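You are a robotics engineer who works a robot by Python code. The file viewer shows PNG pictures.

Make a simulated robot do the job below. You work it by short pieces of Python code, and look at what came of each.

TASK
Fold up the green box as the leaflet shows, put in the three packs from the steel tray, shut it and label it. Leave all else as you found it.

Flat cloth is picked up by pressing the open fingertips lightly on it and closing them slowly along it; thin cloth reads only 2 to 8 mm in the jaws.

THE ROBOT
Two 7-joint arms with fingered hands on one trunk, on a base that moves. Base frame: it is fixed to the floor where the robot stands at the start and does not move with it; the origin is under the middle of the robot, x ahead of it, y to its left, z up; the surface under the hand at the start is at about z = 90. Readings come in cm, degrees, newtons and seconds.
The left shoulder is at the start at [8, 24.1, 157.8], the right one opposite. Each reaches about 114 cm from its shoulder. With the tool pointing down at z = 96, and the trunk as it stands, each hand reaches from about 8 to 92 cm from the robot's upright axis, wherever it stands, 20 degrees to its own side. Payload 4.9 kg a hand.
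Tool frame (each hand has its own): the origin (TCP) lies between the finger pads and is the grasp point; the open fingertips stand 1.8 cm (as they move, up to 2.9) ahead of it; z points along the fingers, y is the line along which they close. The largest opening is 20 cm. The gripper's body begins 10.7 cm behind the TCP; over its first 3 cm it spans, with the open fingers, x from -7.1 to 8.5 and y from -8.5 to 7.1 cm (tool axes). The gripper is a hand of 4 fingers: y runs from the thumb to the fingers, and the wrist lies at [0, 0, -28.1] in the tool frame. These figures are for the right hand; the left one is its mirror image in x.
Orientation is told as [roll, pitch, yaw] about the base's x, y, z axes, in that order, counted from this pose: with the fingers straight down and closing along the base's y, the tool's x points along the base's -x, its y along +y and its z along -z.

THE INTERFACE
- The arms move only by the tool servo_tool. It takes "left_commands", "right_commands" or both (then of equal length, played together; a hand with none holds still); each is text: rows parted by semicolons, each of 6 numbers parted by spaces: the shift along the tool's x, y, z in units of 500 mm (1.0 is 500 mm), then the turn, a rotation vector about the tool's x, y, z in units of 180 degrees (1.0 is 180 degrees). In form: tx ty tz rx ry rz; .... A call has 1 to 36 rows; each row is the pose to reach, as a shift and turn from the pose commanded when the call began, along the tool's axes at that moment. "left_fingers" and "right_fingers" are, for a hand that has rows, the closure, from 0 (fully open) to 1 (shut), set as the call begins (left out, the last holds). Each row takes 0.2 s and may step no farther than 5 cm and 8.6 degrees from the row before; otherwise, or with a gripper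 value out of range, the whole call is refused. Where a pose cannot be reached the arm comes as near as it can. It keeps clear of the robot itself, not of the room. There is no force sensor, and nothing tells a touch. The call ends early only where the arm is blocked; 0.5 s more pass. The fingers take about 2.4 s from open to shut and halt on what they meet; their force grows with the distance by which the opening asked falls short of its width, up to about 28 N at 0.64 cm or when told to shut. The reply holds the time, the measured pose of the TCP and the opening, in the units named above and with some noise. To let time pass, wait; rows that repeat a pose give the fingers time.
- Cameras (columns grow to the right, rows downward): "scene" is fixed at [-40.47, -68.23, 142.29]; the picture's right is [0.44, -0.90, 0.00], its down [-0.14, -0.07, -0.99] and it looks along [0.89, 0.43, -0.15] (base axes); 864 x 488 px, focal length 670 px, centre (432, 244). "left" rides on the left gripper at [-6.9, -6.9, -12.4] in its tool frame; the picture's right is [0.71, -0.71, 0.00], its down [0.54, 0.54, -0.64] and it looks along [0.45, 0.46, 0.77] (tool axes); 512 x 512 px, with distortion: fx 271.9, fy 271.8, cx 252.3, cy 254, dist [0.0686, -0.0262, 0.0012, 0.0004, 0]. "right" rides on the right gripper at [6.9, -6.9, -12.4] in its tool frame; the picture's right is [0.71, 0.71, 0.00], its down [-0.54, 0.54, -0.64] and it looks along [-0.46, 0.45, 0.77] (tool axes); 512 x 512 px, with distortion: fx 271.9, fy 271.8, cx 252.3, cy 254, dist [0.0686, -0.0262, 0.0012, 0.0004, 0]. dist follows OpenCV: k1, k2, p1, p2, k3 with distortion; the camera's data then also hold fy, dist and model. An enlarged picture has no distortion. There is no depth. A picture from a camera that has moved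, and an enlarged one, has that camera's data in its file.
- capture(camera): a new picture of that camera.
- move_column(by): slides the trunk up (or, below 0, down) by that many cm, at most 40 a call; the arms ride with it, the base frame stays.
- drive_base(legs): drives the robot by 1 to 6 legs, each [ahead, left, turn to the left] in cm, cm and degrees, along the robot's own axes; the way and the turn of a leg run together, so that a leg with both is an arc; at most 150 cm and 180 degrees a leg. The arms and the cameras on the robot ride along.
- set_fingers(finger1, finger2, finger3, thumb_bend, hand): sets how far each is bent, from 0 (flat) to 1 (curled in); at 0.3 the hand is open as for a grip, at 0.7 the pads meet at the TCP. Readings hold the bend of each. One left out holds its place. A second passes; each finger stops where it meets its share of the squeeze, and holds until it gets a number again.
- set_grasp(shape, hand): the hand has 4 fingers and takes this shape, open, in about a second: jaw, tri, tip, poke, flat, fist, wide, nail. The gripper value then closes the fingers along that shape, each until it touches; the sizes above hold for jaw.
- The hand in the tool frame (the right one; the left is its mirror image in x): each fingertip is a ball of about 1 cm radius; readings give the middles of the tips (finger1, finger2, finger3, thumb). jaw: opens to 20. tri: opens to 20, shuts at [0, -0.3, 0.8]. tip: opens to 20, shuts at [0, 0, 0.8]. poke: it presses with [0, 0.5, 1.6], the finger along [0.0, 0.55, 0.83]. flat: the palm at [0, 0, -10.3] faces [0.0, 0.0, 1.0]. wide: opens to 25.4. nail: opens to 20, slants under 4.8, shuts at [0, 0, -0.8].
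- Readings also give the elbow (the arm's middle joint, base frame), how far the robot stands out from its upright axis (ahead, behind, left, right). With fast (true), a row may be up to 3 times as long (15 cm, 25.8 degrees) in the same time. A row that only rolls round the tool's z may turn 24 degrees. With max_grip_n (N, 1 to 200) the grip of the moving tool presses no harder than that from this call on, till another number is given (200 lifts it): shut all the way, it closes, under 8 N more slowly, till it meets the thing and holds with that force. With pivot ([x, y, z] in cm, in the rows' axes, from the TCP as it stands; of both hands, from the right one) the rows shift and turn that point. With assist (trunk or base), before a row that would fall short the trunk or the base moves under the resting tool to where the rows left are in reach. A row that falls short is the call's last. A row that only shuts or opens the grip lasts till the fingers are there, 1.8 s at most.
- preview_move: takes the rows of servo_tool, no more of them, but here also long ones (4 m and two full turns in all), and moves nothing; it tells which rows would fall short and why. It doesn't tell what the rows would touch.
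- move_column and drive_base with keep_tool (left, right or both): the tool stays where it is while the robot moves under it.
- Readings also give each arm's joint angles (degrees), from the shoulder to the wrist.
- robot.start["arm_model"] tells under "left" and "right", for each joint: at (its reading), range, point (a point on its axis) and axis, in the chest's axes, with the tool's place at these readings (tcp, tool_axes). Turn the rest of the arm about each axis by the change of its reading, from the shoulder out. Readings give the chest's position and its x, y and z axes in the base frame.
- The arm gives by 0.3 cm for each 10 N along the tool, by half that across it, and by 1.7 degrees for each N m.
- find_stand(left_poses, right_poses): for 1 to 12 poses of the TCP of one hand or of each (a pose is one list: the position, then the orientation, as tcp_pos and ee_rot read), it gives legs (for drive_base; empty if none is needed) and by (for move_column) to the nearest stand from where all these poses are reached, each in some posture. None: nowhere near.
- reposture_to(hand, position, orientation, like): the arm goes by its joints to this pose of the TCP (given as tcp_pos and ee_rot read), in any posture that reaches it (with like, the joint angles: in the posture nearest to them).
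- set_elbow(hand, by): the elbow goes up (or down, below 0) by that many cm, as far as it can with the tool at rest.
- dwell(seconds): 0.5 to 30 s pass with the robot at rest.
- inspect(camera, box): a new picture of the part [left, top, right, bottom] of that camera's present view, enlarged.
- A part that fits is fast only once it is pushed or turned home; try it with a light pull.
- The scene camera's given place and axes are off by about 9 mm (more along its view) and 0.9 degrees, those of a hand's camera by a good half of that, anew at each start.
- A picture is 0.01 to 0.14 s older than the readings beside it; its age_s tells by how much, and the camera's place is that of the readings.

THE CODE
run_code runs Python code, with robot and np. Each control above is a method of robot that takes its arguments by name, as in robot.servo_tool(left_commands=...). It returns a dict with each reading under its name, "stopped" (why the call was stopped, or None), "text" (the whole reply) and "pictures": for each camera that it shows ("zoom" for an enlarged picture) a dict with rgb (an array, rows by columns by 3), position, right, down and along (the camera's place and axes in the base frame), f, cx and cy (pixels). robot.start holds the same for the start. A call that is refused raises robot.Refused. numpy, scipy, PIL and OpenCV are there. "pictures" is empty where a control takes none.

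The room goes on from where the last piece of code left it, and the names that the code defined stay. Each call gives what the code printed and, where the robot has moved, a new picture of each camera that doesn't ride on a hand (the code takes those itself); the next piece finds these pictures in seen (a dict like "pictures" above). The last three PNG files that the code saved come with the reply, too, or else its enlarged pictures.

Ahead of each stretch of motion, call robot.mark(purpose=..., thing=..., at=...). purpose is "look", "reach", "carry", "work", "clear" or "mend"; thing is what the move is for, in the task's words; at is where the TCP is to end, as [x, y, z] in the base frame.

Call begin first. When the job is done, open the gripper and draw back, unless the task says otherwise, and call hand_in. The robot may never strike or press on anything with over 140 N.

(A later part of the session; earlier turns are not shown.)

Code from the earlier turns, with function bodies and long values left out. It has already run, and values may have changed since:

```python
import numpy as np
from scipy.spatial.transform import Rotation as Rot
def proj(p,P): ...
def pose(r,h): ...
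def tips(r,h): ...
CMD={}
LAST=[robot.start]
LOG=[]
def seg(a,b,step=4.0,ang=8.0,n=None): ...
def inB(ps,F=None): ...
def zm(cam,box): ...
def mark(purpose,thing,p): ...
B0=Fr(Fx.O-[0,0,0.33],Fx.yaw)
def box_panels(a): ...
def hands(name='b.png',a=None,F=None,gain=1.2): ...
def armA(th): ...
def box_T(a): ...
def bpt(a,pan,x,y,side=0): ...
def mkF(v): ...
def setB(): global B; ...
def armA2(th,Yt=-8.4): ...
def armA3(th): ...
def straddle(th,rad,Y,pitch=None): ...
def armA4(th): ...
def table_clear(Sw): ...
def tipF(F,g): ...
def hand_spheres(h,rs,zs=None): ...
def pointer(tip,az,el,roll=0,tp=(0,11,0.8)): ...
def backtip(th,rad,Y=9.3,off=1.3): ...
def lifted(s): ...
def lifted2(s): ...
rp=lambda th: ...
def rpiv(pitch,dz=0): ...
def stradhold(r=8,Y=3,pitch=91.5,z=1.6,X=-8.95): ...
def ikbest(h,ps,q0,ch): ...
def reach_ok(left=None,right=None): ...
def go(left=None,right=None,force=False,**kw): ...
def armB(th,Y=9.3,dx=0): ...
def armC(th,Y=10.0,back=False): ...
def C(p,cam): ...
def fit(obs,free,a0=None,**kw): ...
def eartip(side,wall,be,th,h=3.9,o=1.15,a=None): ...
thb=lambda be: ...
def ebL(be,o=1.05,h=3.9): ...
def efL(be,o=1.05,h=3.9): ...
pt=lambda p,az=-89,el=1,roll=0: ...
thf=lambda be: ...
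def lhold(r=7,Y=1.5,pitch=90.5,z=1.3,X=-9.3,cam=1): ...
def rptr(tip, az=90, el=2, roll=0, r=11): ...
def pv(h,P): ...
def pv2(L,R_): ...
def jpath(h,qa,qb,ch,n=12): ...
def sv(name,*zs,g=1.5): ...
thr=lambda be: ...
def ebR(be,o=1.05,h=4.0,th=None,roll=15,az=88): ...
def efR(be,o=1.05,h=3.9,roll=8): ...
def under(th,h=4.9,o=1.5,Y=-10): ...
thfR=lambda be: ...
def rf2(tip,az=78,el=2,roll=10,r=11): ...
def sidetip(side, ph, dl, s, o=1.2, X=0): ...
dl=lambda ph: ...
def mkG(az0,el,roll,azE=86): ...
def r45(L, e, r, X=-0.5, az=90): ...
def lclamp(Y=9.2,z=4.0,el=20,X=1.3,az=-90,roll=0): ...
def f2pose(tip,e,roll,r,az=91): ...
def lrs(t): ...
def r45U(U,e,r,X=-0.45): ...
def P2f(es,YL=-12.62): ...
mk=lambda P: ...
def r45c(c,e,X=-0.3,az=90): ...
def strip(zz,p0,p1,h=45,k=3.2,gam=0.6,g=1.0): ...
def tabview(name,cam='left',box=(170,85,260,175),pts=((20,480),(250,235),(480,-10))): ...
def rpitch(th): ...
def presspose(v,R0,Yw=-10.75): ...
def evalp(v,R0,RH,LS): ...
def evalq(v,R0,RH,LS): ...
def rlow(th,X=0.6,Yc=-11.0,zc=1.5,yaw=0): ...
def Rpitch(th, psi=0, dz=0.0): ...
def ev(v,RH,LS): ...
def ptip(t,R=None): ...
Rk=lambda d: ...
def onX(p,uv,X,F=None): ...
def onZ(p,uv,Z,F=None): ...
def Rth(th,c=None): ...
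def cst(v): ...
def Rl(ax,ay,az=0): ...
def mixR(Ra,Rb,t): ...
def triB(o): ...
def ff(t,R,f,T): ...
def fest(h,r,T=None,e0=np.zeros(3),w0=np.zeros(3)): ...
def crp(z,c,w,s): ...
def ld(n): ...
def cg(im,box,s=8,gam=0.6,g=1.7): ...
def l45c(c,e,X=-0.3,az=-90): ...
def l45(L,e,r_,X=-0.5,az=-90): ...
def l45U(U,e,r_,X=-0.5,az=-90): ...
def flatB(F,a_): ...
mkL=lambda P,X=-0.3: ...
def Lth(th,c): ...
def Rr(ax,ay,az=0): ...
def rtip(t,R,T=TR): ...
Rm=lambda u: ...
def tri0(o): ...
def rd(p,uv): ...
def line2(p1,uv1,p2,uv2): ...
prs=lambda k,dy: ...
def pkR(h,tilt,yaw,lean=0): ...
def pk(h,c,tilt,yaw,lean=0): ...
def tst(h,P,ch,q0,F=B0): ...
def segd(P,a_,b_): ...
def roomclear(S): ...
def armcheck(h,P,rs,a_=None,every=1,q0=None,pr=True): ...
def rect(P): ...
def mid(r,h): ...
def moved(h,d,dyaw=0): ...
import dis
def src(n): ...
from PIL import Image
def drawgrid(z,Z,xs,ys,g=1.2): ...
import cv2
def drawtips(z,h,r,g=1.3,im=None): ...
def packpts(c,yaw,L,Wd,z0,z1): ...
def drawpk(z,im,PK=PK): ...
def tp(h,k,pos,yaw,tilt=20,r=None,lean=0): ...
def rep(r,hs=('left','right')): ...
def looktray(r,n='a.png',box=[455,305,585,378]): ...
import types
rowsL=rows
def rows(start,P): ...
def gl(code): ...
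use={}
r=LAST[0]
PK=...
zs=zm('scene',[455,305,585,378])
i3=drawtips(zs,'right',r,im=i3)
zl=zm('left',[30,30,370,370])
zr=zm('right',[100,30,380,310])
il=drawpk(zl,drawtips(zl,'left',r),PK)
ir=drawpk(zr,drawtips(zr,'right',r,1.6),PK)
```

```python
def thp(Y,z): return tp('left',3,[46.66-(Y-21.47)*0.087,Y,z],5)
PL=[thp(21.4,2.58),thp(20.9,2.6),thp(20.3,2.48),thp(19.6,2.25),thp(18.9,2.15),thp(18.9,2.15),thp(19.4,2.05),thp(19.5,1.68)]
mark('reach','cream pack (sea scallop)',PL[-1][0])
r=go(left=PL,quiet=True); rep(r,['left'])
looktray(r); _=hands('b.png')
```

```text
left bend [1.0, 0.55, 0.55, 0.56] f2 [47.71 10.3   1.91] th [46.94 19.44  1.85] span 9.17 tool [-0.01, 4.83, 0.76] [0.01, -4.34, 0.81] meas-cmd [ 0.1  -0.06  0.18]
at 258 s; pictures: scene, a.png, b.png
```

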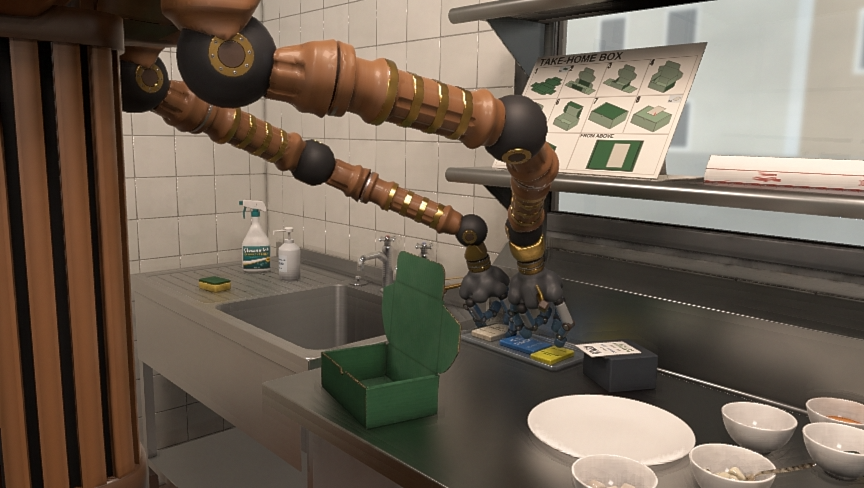

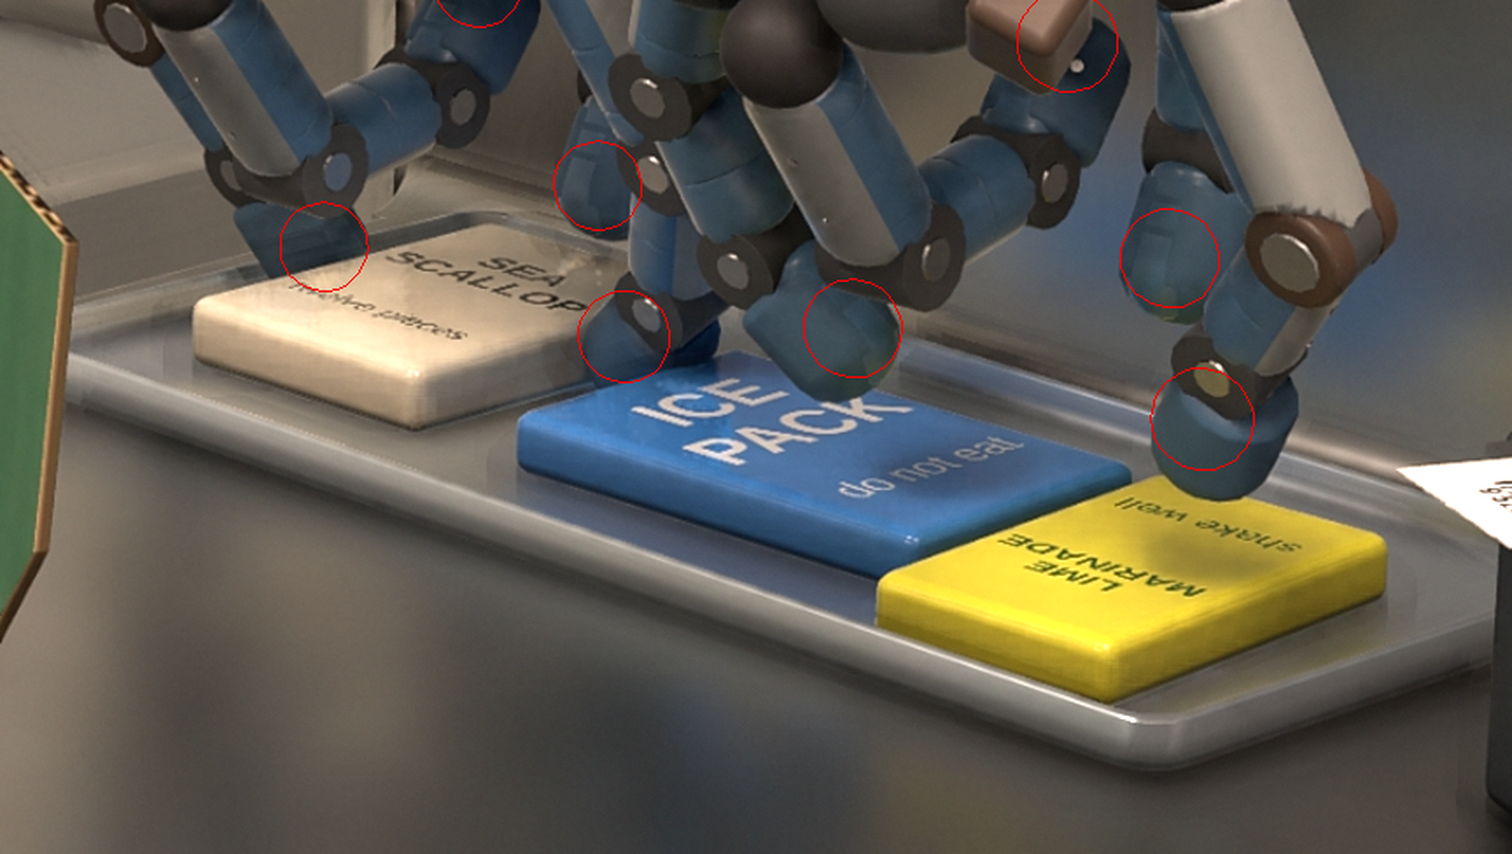

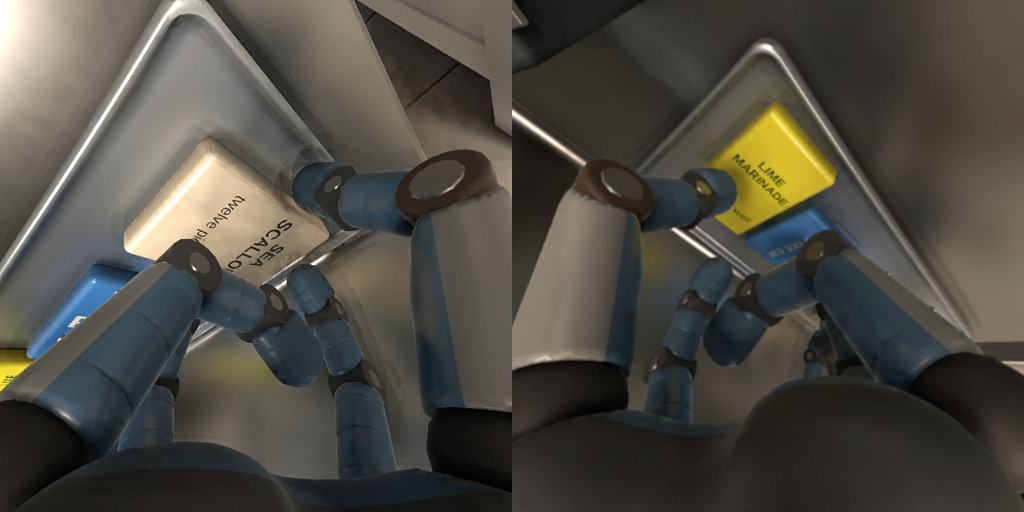

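```python
r=go(left=[thp(19.5,1.47)],quiet=True); rep(r,['left'])
```

```text
left bend [1.0, 0.55, 0.55, 0.57] f2 [47.78 10.52  1.99] th [46.94 19.3   1.93] span 8.82 tool [0.0, 4.7, 0.66] [-0.05, -4.12, 0.68] meas-cmd [0.19 0.03 0.37]
at 259 s; pictures: scene
```

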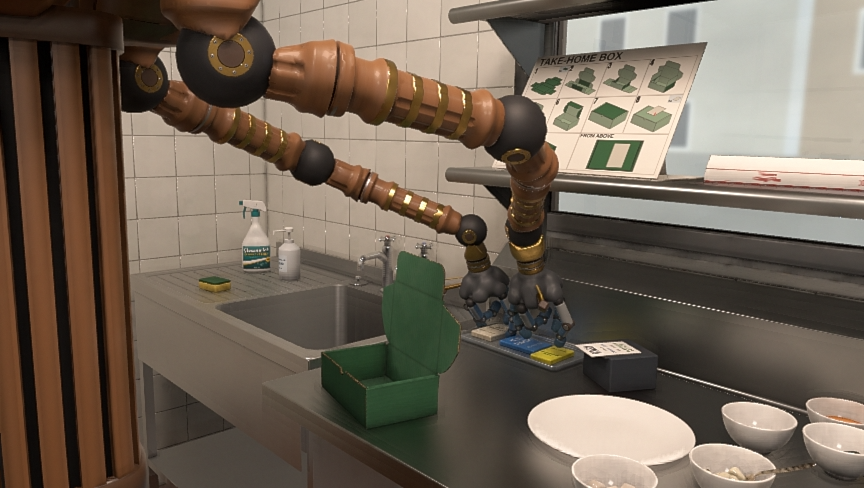

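```python
print([(i,a['max_grip_n']) for i,(a,t) in enumerate(LOG) if isinstance(a,dict) and 'max_grip_n' in a],len(LOG))
r=robot.set_fingers(finger2=0.59,thumb_bend=0.592,hand='left'); LAST[0]=r; rep(r,['left']); print(r['text'][-400:])
looktray(r,box=[465,312,535,351.5]); sv('b.png',zm('left',[100,100,400,400]),g=1.2)
```

```text
[(13, 16), (40, 26), (44, 28), (64, 10), (67, 28), (73, 28)] 87
left bend [1.0, 0.56, 0.55, 0.55] f2 [47.63 10.62  2.02] th [46.66 19.13  2.28] span 8.57 tool [0.0, 4.38, 1.04] [-0.05, -4.18, 0.6] meas-cmd [-0.06 -0.19  0.7 ]
, [-4.68, -0.03, 0.8], [-0.08, -3.76, 0.84]]
right_joint angles: [16.7, 82.2, -120.4, 63.6, 78.7, -44.6, -39.9]
right_elbow: [62.71, -30.24, 143.04]
trunk travel left (down, up): [-53.1, 30.9]
robot x, y, heading: [31.83, 22.41, -26.3]
stands out: [99.0, 30.0, 40.1, 42.7]
chest position: [32.4, 22.08, 151.29]
chest axes: [[0.8956, -0.4448, -0.005], [0.4448, 0.8956, 0.0005], [0.0043, -0.0027, 1.0]]
at 261 s; pictures: scene, a.png, b.png
```

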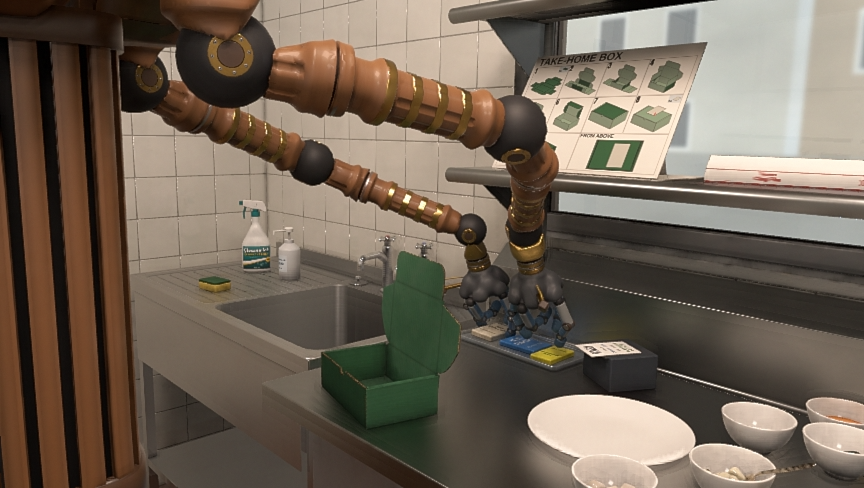

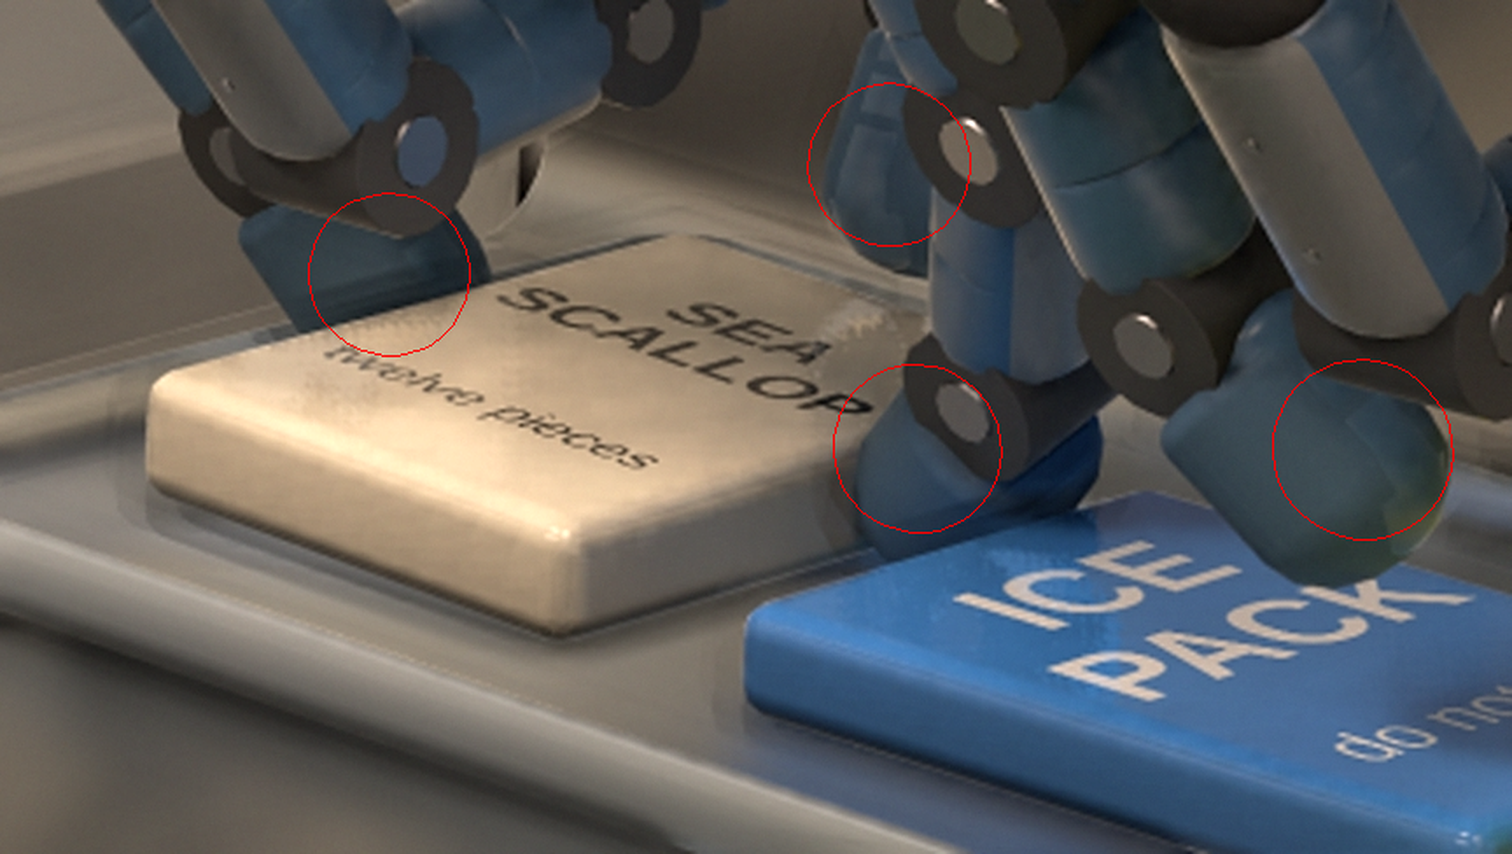

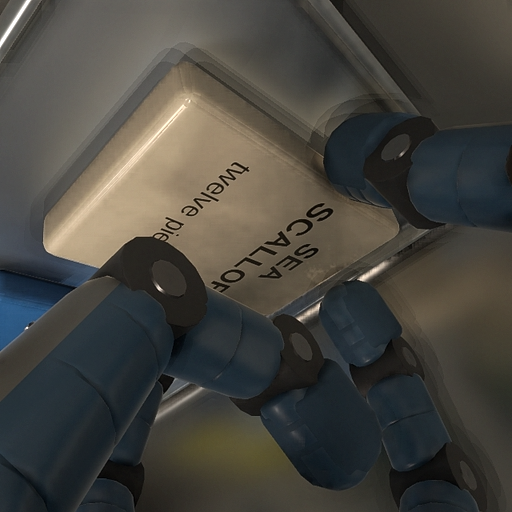

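```python
def avg(h,n=8):
    T=[];D=[];A=[]
    for i in range(n):
        r=robot.capture(camera=h); T.append(B0.b(tips(r,h))[[1,3]]); pm,Rm_=inB(pose(r,h),B0); pc,Rc_=inB(CMD[h],B0)
        D.append(pm-pc); A.append(np.degrees(Rot.from_matrix(Rm_@Rc_.T).as_rotvec()))
    print(h,r['clock'],'f2,th',np.mean(T,0).round(2).tolist(),'sd',np.std(T,0).round(2)[0],'meas-cmd',np.mean(D,0).round(2),np.mean(A,0).round(2),'tool',r[h+'_fingertips'][1],r[h+'_fingertips'][3],r[h+'_bend'])
    return r
r=avg('left'); r=avg('right')
```

```text
Traceback (most recent call last):
  File "code264", line 8, in <module>
    r=avg('left'); r=avg('right')
  File "code264", line 4, in avg
    r=robot.capture(camera=h); T.append(B0.b(tips(r,h))[[1,3]]); pm,Rm_=inB(pose(r,h),B0); pc,Rc_=inB(CMD[h],B0)
                                             ~~~~^^^^^
  File "code6", line 10, in tips
    p,R=pose(r,h); return p+np.array(r[h+'_fingertips'])@R.T
        ~~~~^^^^^
  File "code6", line 8, in pose
    return np.array(r[h+'_tcp_pos'],float),eul2R(r[h+'_ee_rot'])
                    ~^^^^^^^^^^^^^^
KeyError: 'left_tcp_pos'
at 261 s; pictures: none, as the robot has not moved
```

```python
r=LAST[0]
print(r['text'][:900])
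P=np.array([robot.capture(camera='left')['pictures']['left']['position'] for i in range(6)]); print(P)
p,R=CMD['left']; print('cmd cam',p+R@np.array([-6.9,-6.9,-12.4])); p,R=pose(r,'left'); print('meas cam',p+R@np.array([-6.9,-6.9,-12.4]))
for a,t in LOG[-3:]:
    print([l for l in t.split('\n') if l.startswith(('left_tcp','left_ee','left_joint','chest'))])
```

```text
clock: 260.5
left_tcp_pos: [118.71, -8.03, 92.62]
left_ee_rot: [1.0, 20.1, 158.5]
left_gripper_width: 6.43
left_shape: fingers
left_bend: [1.0, 0.56, 0.55, 0.55]
left_fingertips: [[2.59, 0.0, -5.78], [0.0, 4.38, 1.04], [4.7, 0.02, 0.79], [-0.05, -4.18, 0.6]]
left_joint angles: [16.4, 69.7, -101.6, 51.6, 64.0, -54.1, -38.3]
left_elbow: [89.53, 29.2, 134.89]
right_tcp_pos: [107.5, -24.7, 95.84]
right_ee_rot: [0.2, -20.3, -18.0]
right_gripper_width: 6.46
right_shape: fingers
right_bend: [1.0, 0.55, 0.55, 0.59]
right_fingertips: [[-2.67, -0.04, -5.62], [-0.03, 4.7, 0.85], [-4.68, -0.03, 0.8], [-0.08, -3.76, 0.84]]
right_joint angles: [16.7, 82.2, -120.4, 63.6, 78.7, -44.6, -39.9]
right_elbow: [62.71, -30.24, 143.04]
trunk travel left (down, up): [-53.1, 30.9]
robot x, y, heading: [31.83, 22.41, -26.3]
stands out: [99.0, 30.0, 40.1, 42.7]
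chest position: [32.4, 22.08, 151.29]
chest axes: [[0.
[[111.5    2.51 101.62]
 [111.5    2.51 101.62]
 [111.5    2.51 101.62]
 [111.5    2.51 101.62]
 [111.5    2.51 101.62]
 [111.5    2.51 101.62]]
cmd cam [111.49   2.52 101.21]
meas cam [111.36   2.51 101.78]
['left_tcp_pos: [119.73, -6.01, 92.75]', 'left_ee_rot: [-0.3, 19.9, 158.2]', 'left_joint angles: [18.5, 69.7, -101.6, 53.4, 62.6, -55.4, -38.4]', 'chest position: [32.67, 22.15, 151.32]', 'chest axes: [[0.896, -0.444, -0.0063], [0.444, 0.896, -0.0003], [0.0057, -0.0026, 1.0]]']
['left_tcp_pos: [118.91, -7.99, 92.31]', 'left_ee_rot: [0.1, 20.0, 158.1]', 'left_joint angles: [16.0, 69.8, -102.0, 51.3, 63.8, -54.5, -38.0]', 'chest position: [32.56, 22.03, 151.33]', 'chest axes: [[0.8958, -0.4444, -0.0057], [0.4444, 0.8958, 0.0002], [0.005, -0.0028, 1.0]]']
['left_tcp_pos: [119.03, -7.95, 92.29]', 'left_ee_rot: [0.2, 20.2, 158.3]', 'left_joint angles: [16.0, 69.7, -101.9, 51.1, 63.7, -54.4, -38.0]', 'chest position: [32.54, 22.06, 151.32]', 'chest axes: [[0.8959, -0.4442, -0.0055], [0.4442, 0.8959, 0.0001], [0.0049, -0.0026, 1.0]]']
at 261 s; pictures: none, as the robot has not moved
```

```python
PL=[moved('left',np.array([-0.04*k,0,0.5*k])) for k in (1,2,3,4.2,5.6,7)]
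mark('carry','cream pack (sea scallop)',PL[-1][0])
r=go(left=PL,quiet=True); rep(r,['left'])
looktray(r,box=[455,300,555,356.5]); sv('b.png',zm('left',[100,100,400,400]),g=1.2)
```

```text
left bend [1.0, 0.53, 0.55, 0.6] f2 [47.23 10.5   4.35] th [46.62 19.01  5.01] span 8.55 tool [-0.34, 4.79, 1.42] [0.04, -3.74, 0.9] meas-cmd [-0.04  0.1   0.1 ]
at 262 s; pictures: scene, a.png, b.png
```

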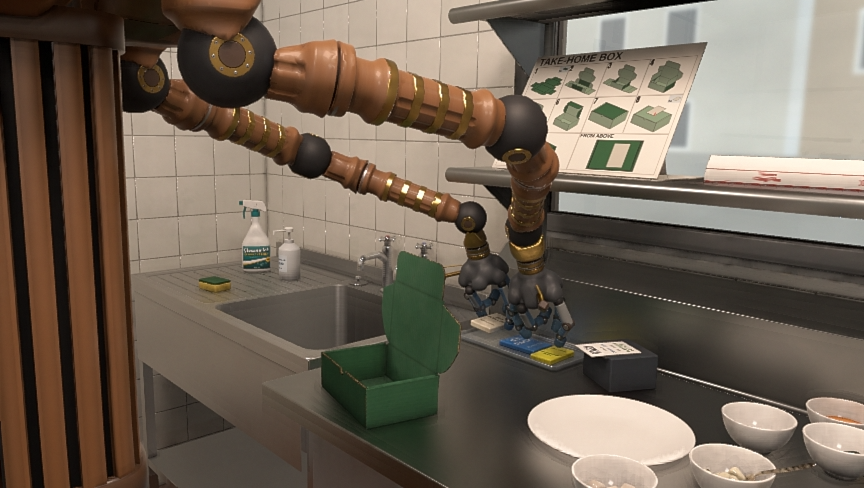

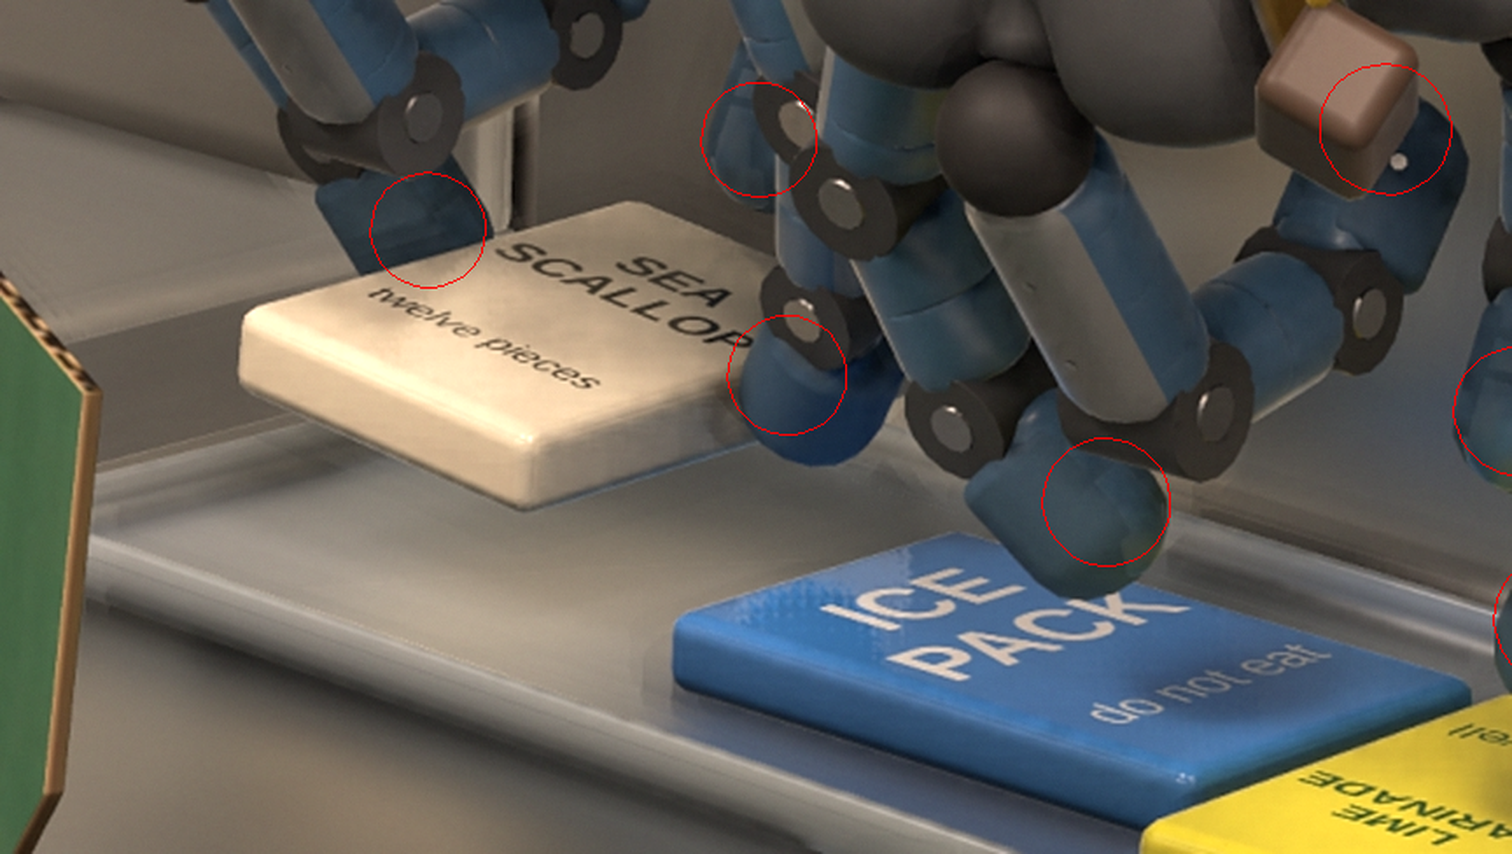

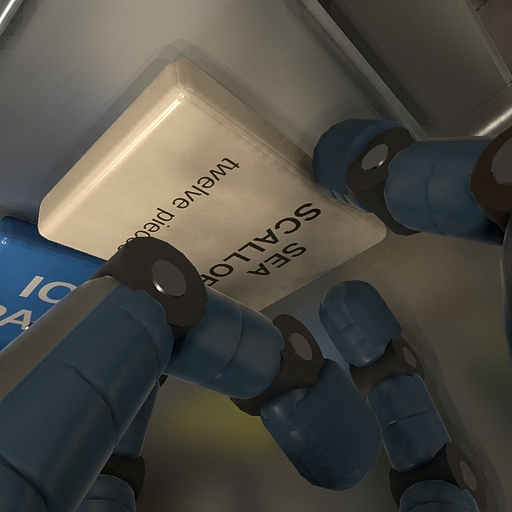

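```python
r=LAST[0]
PK={'blue':((46.8,3.1),6,7.2,10.8,0.45,1.5),'yellow':((46.2,-6.5),6,10,5.65,0.45,1.75)}
zs=zm('scene',[475,315,595,382.8]); i3=drawtips(zs,'left',r); i3=drawtips(zs,'right',r,im=i3)
Image.fromarray(drawpk(zs,i3,PK)).resize((1512,854),Image.LANCZOS).save('a.png')
zl=zm('left',[0,170,220,390]); zr=zm('right',[100,30,380,310])
il=drawpk(zl,drawtips(zl,'left',r),PK); ir=drawpk(zr,drawtips(zr,'right',r,1.6),PK)
for zz,ii,ys in((zr,ir,range(-14,-8)),):
    for x in (42,44,46,48):
        for y in ys:
            u=np.array(proj(zz,B0.w(np.array([x,y,1.0])))).ravel(); cv2.circle(ii,(int(round(u[0])),int(round(u[1]))),1,(255,0,0),-1)
            if x==42: cv2.putText(ii,str(y),(int(u[0])+3,int(u[1])),cv2.FONT_HERSHEY_SIMPLEX,0.35,(255,255,0),1)
Image.fromarray(np.hstack([il,ir])).resize((1536,768),Image.LANCZOS).save('b.png')
```

```text
at 262 s; pictures: a.png, b.png
```

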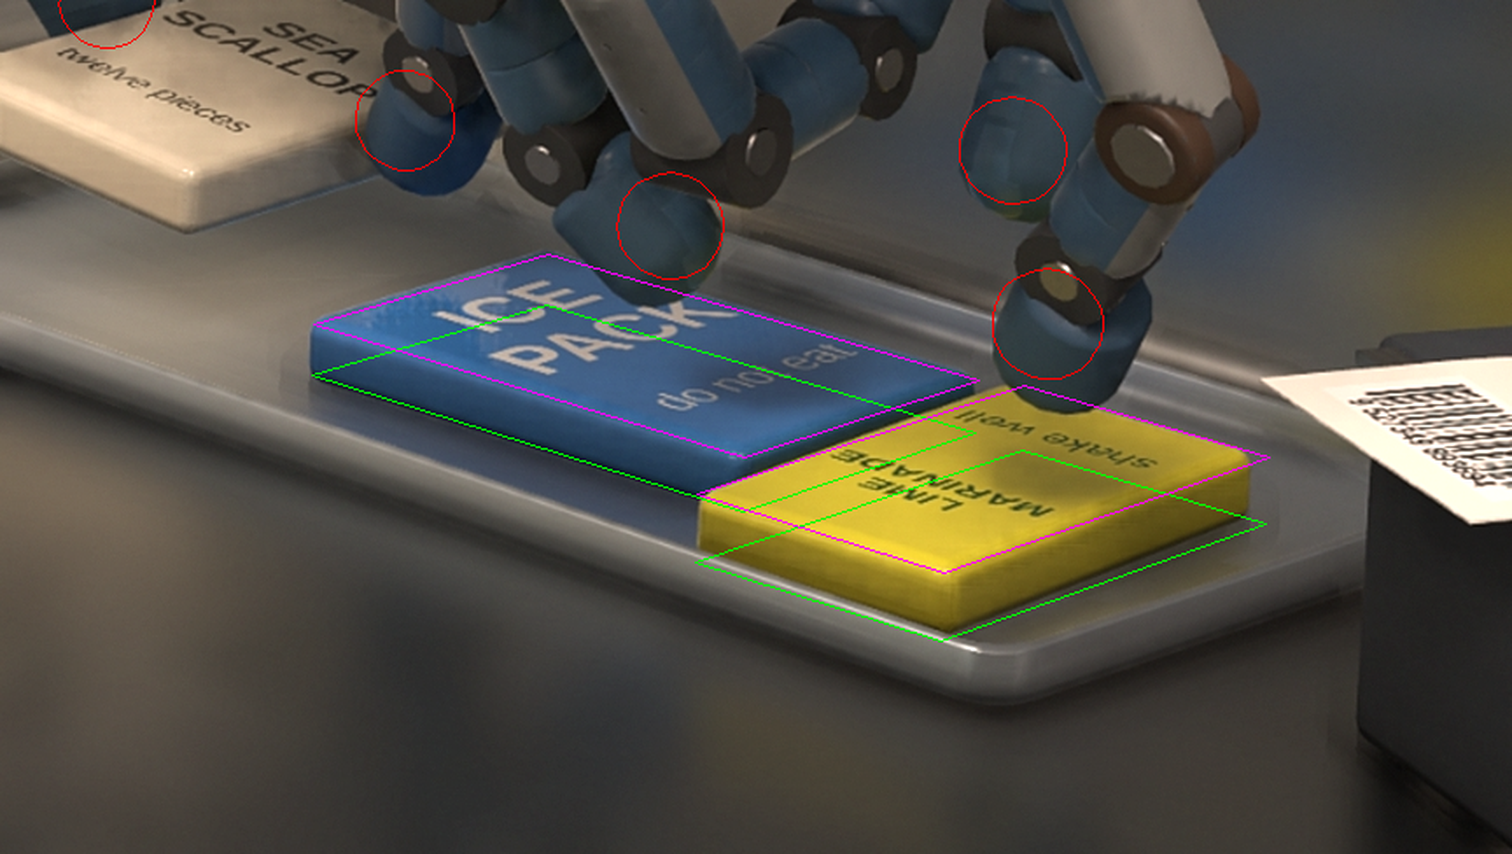

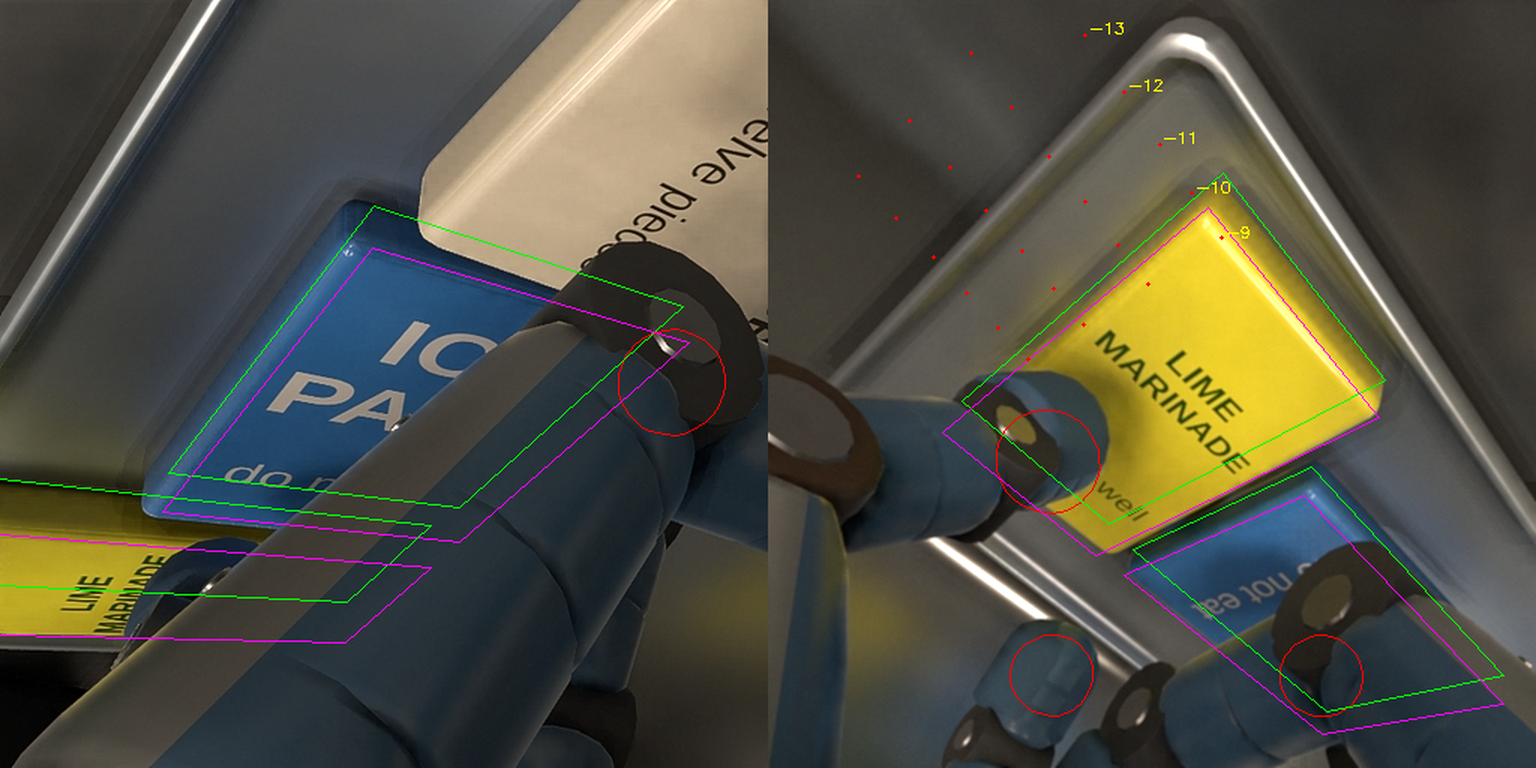

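```python
def f2p(Y,z): return tp('right',1,[45.8-(Y+3.03)*0.10,Y,z],7)
a_=f2p(-2.9,3.7)
PR=[seg(CMD['right'],a_,n=2)[0],a_,f2p(-2.95,3.1),f2p(-2.9,2.8),f2p(-2.3,2.74),f2p(-1.5,2.72),f2p(-0.7,2.72),f2p(0,2.72),f2p(0,2.72),f2p(-0.8,2.7),f2p(-1.4,2.4),f2p(-1.55,2.15)]
mark('reach','yellow pack (lime marinade)',PR[-1][0])
r=go(right=PR,quiet=True); rep(r)
looktray(r,box=[465,305,595,378.5]); _=hands('b.png')
```

```text
left bend [1.0, 0.53, 0.55, 0.6] f2 [47.25 10.51  4.38] th [46.64 19.02  5.01] span 8.55 tool [-0.34, 4.79, 1.42] [0.04, -3.74, 0.9] meas-cmd [-0.02  0.11  0.11]
right bend [1.0, 0.55, 0.55, 0.59] f2 [45.63 -1.45  2.1 ] th [46.77 -9.9   2.08] span 8.53 tool [-0.02, 4.77, 0.81] [-0.08, -3.76, 0.84] meas-cmd [-0.01  0.03 -0.06]
at 265 s; pictures: scene, a.png, b.png
```

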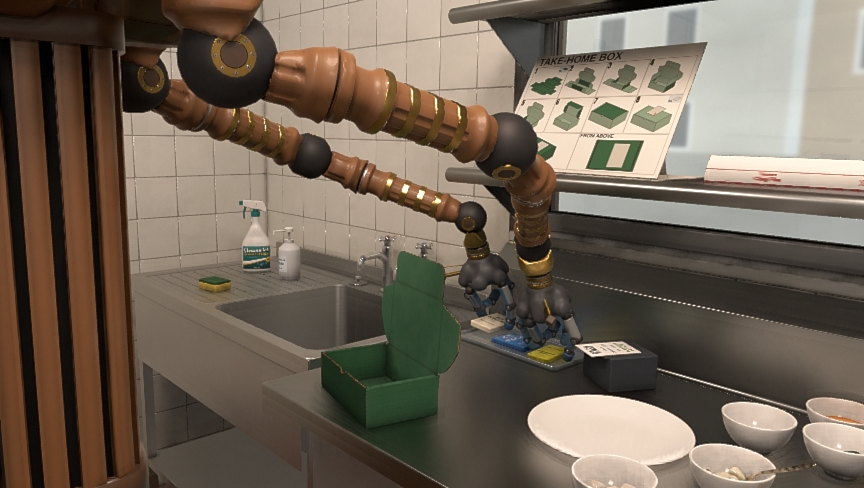

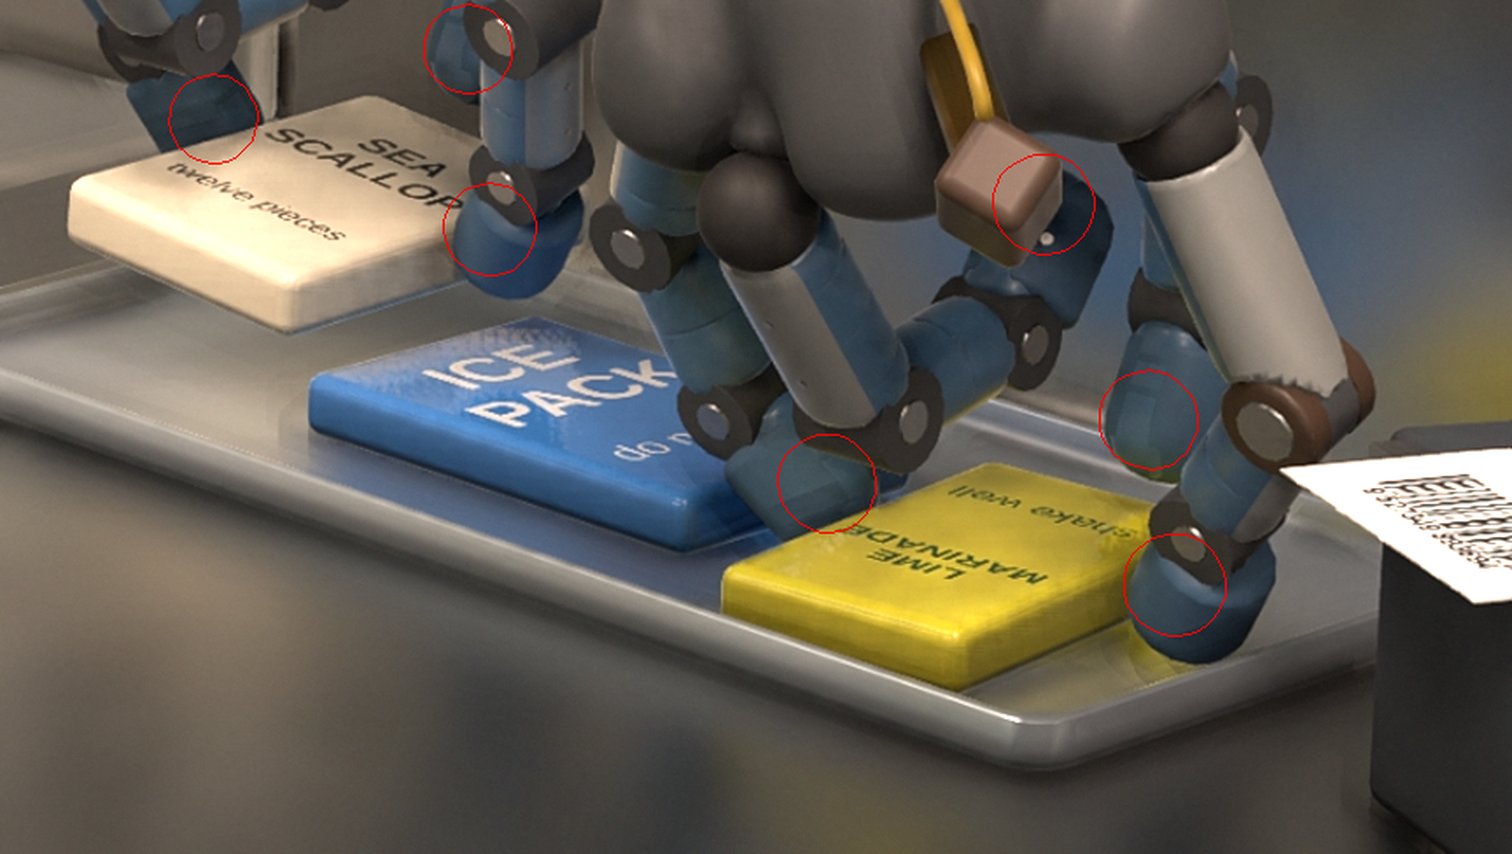

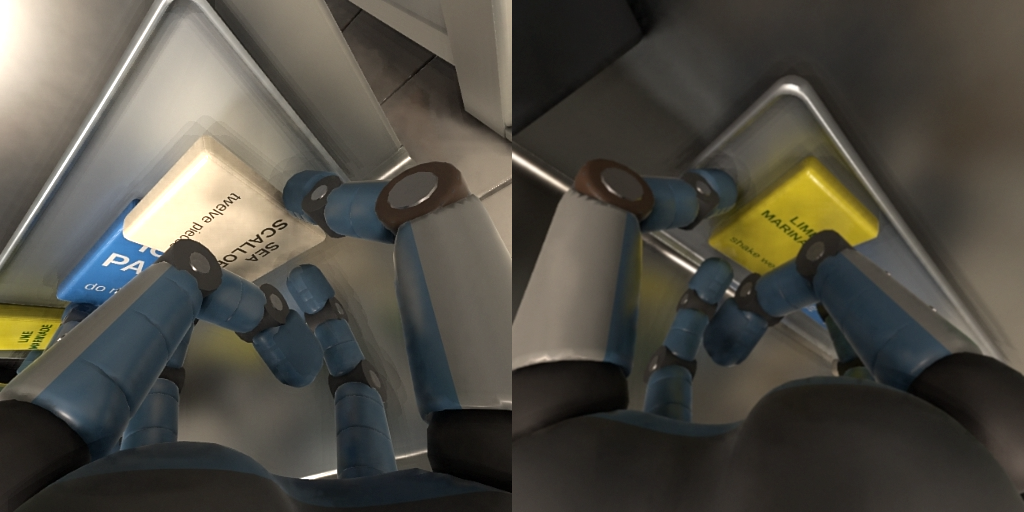

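```python
r=go(right=[f2p(-1.6,1.78)],quiet=True); rep(r,['right'])
r=robot.set_fingers(finger2=0.595,thumb_bend=0.63,hand='right'); LAST[0]=r; rep(r,['right'])
looktray(r,box=[505,325,585,370.2]); sv('b.png',zm('right',[130,100,400,370]),g=1.6)
```

```text
right bend [1.0, 0.55, 0.55, 0.59] f2 [45.71 -1.68  1.95] th [ 46.91 -10.02   1.99] span 8.43 tool [0.07, 4.67, 0.84] [-0.08, -3.76, 0.84] meas-cmd [0.12 0.03 0.22]
right bend [1.0, 0.59, 0.55, 0.59] f2 [45.93 -2.57  1.93] th [46.88 -9.93  1.93] span 7.42 tool [-0.05, 3.66, 0.88] [-0.08, -3.76, 0.84] meas-cmd [0.08 0.12 0.18]
at 267 s; pictures: scene, a.png, b.png
```

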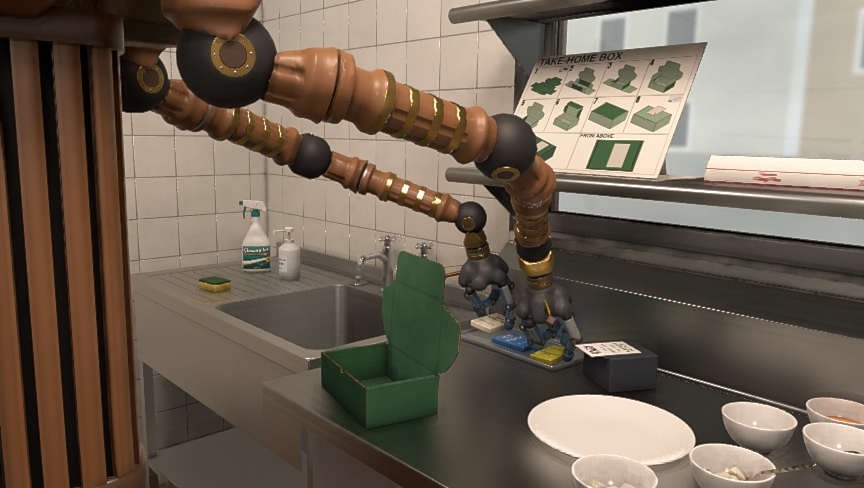

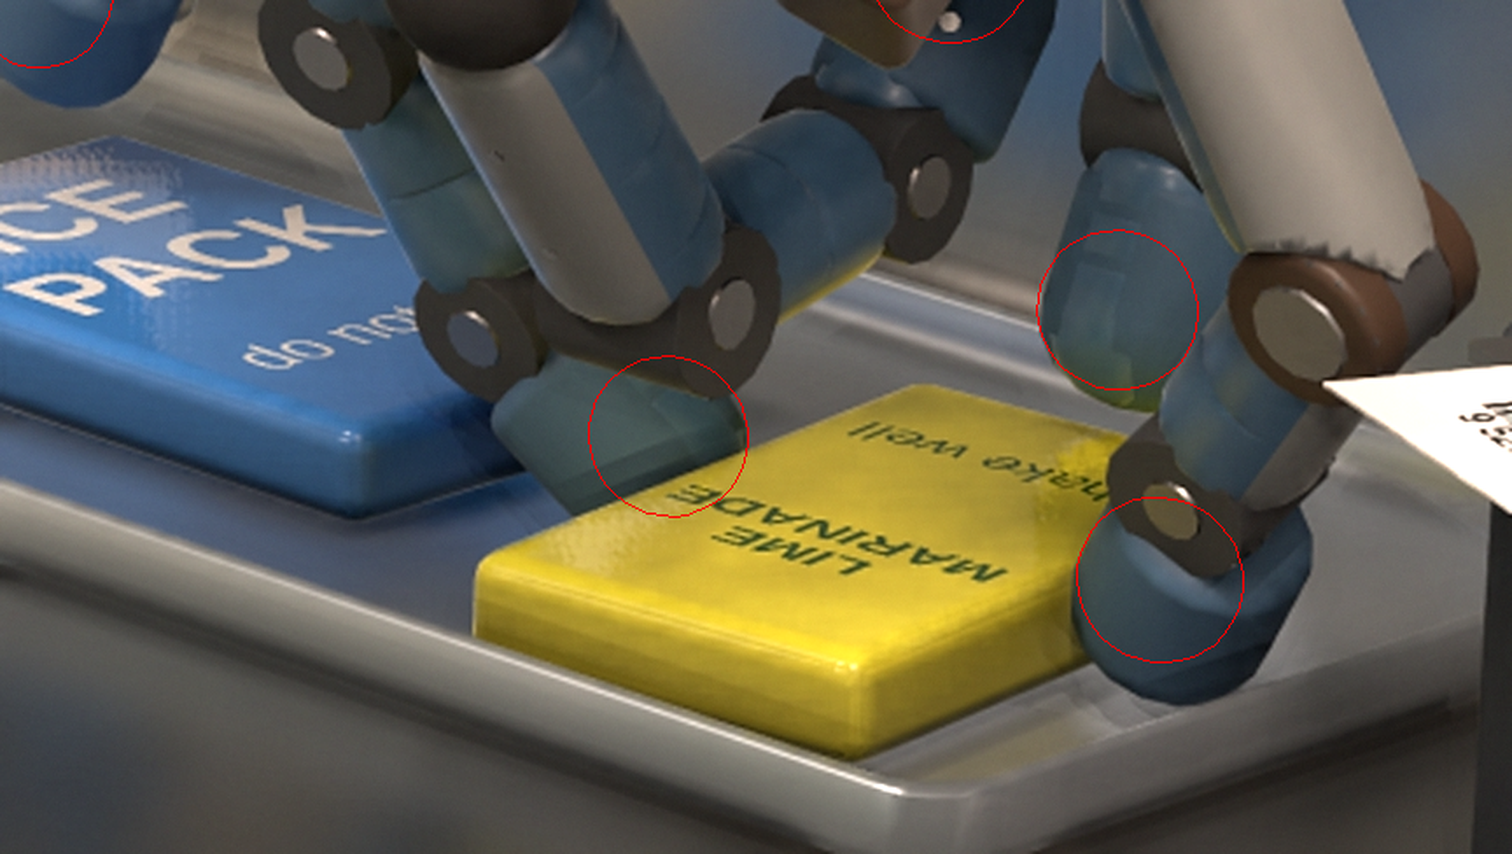

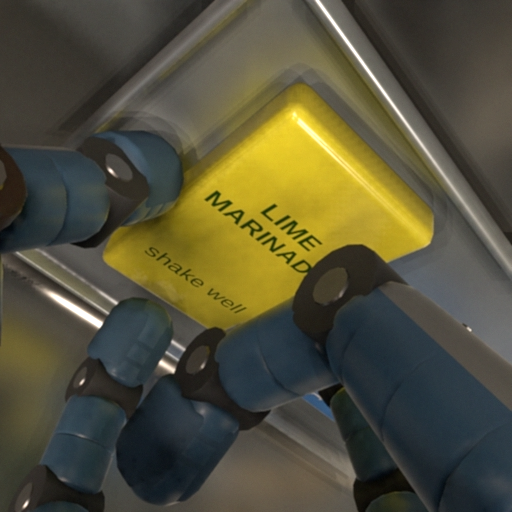

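```python
r=robot.set_fingers(finger2=0.62,thumb_bend=0.604,hand='right'); LAST[0]=r; rep(r,['right'])
looktray(r,box=[505,325,585,370.2])
```

```text
right bend [1.0, 0.58, 0.55, 0.62] f2 [45.84 -2.51  1.94] th [46.77 -9.81  1.92] span 7.36 tool [0.02, 3.8, 1.2] [-0.02, -3.56, 1.14] meas-cmd [-0.04  0.03  0.49]
at 268 s; pictures: scene, a.png
```

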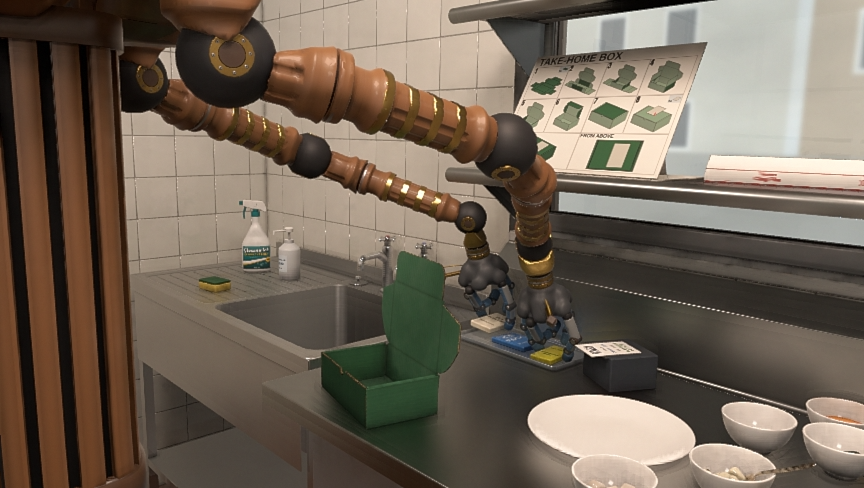

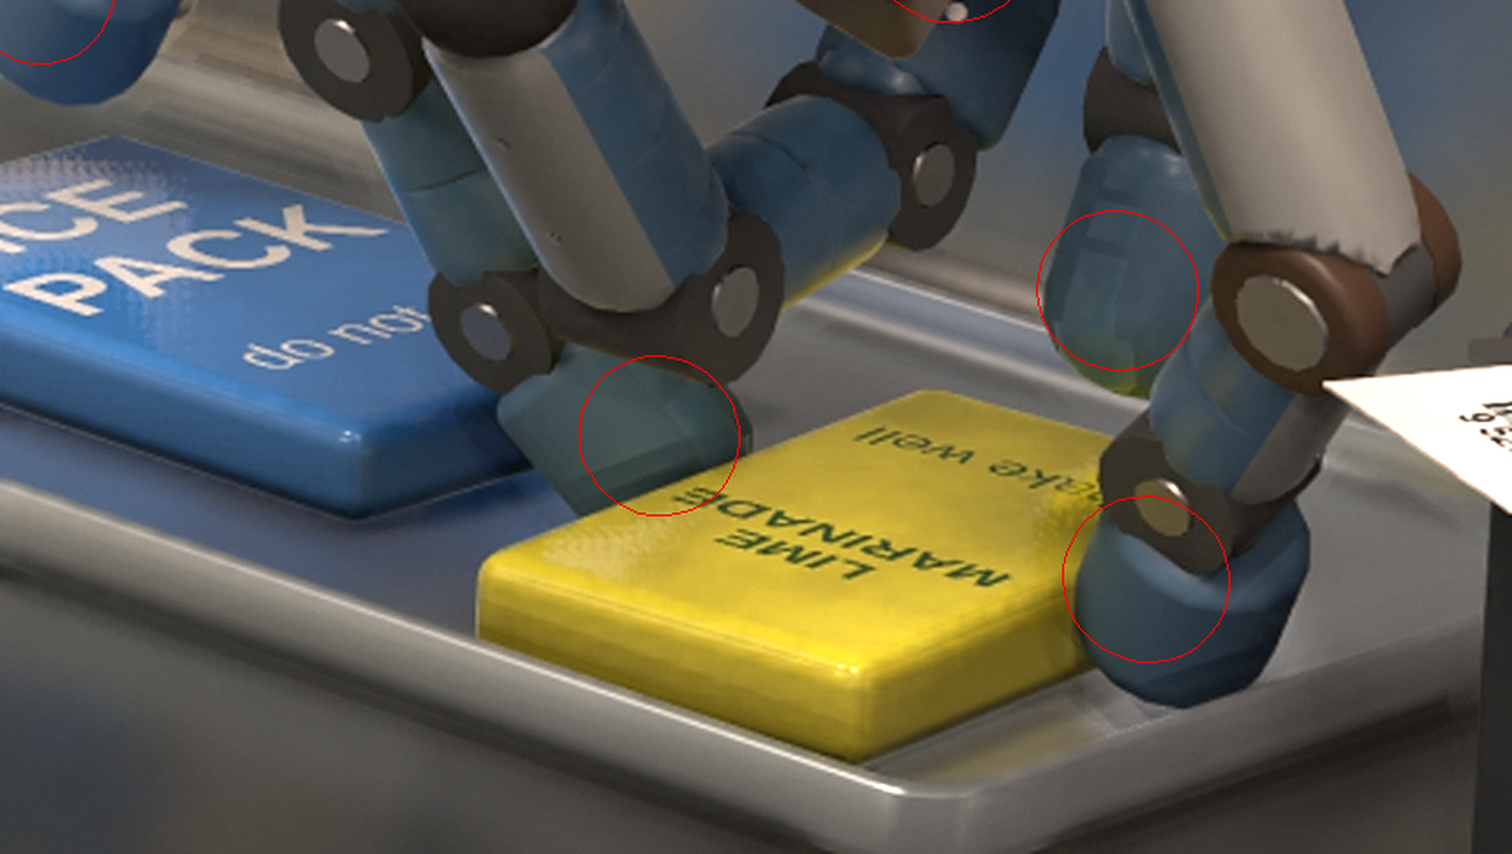

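```python
PR=[moved('right',np.array([-0.04*k,0,0.5*k])) for k in (1,2,3,4.2,5.6,7)]
mark('carry','yellow pack (lime marinade)',PR[-1][0])
r=go(right=PR,quiet=True); rep(r)
looktray(r,box=[465,300,595,373.5]); _=hands('b.png')
```

```text
left bend [1.0, 0.53, 0.55, 0.6] f2 [47.24 10.45  4.36] th [46.64 18.96  5.01] span 8.55 tool [-0.34, 4.79, 1.42] [0.04, -3.74, 0.9] meas-cmd [-0.02  0.05  0.1 ]
right bend [1.0, 0.58, 0.55, 0.59] f2 [45.52 -2.92  4.31] th [ 46.57 -10.08   5.22] span 7.30 tool [0.4, 3.59, 1.59] [-0.05, -3.65, 0.78] meas-cmd [ 0.12 -0.13 -0.1 ]
at 270 s; pictures: scene, a.png, b.png
```

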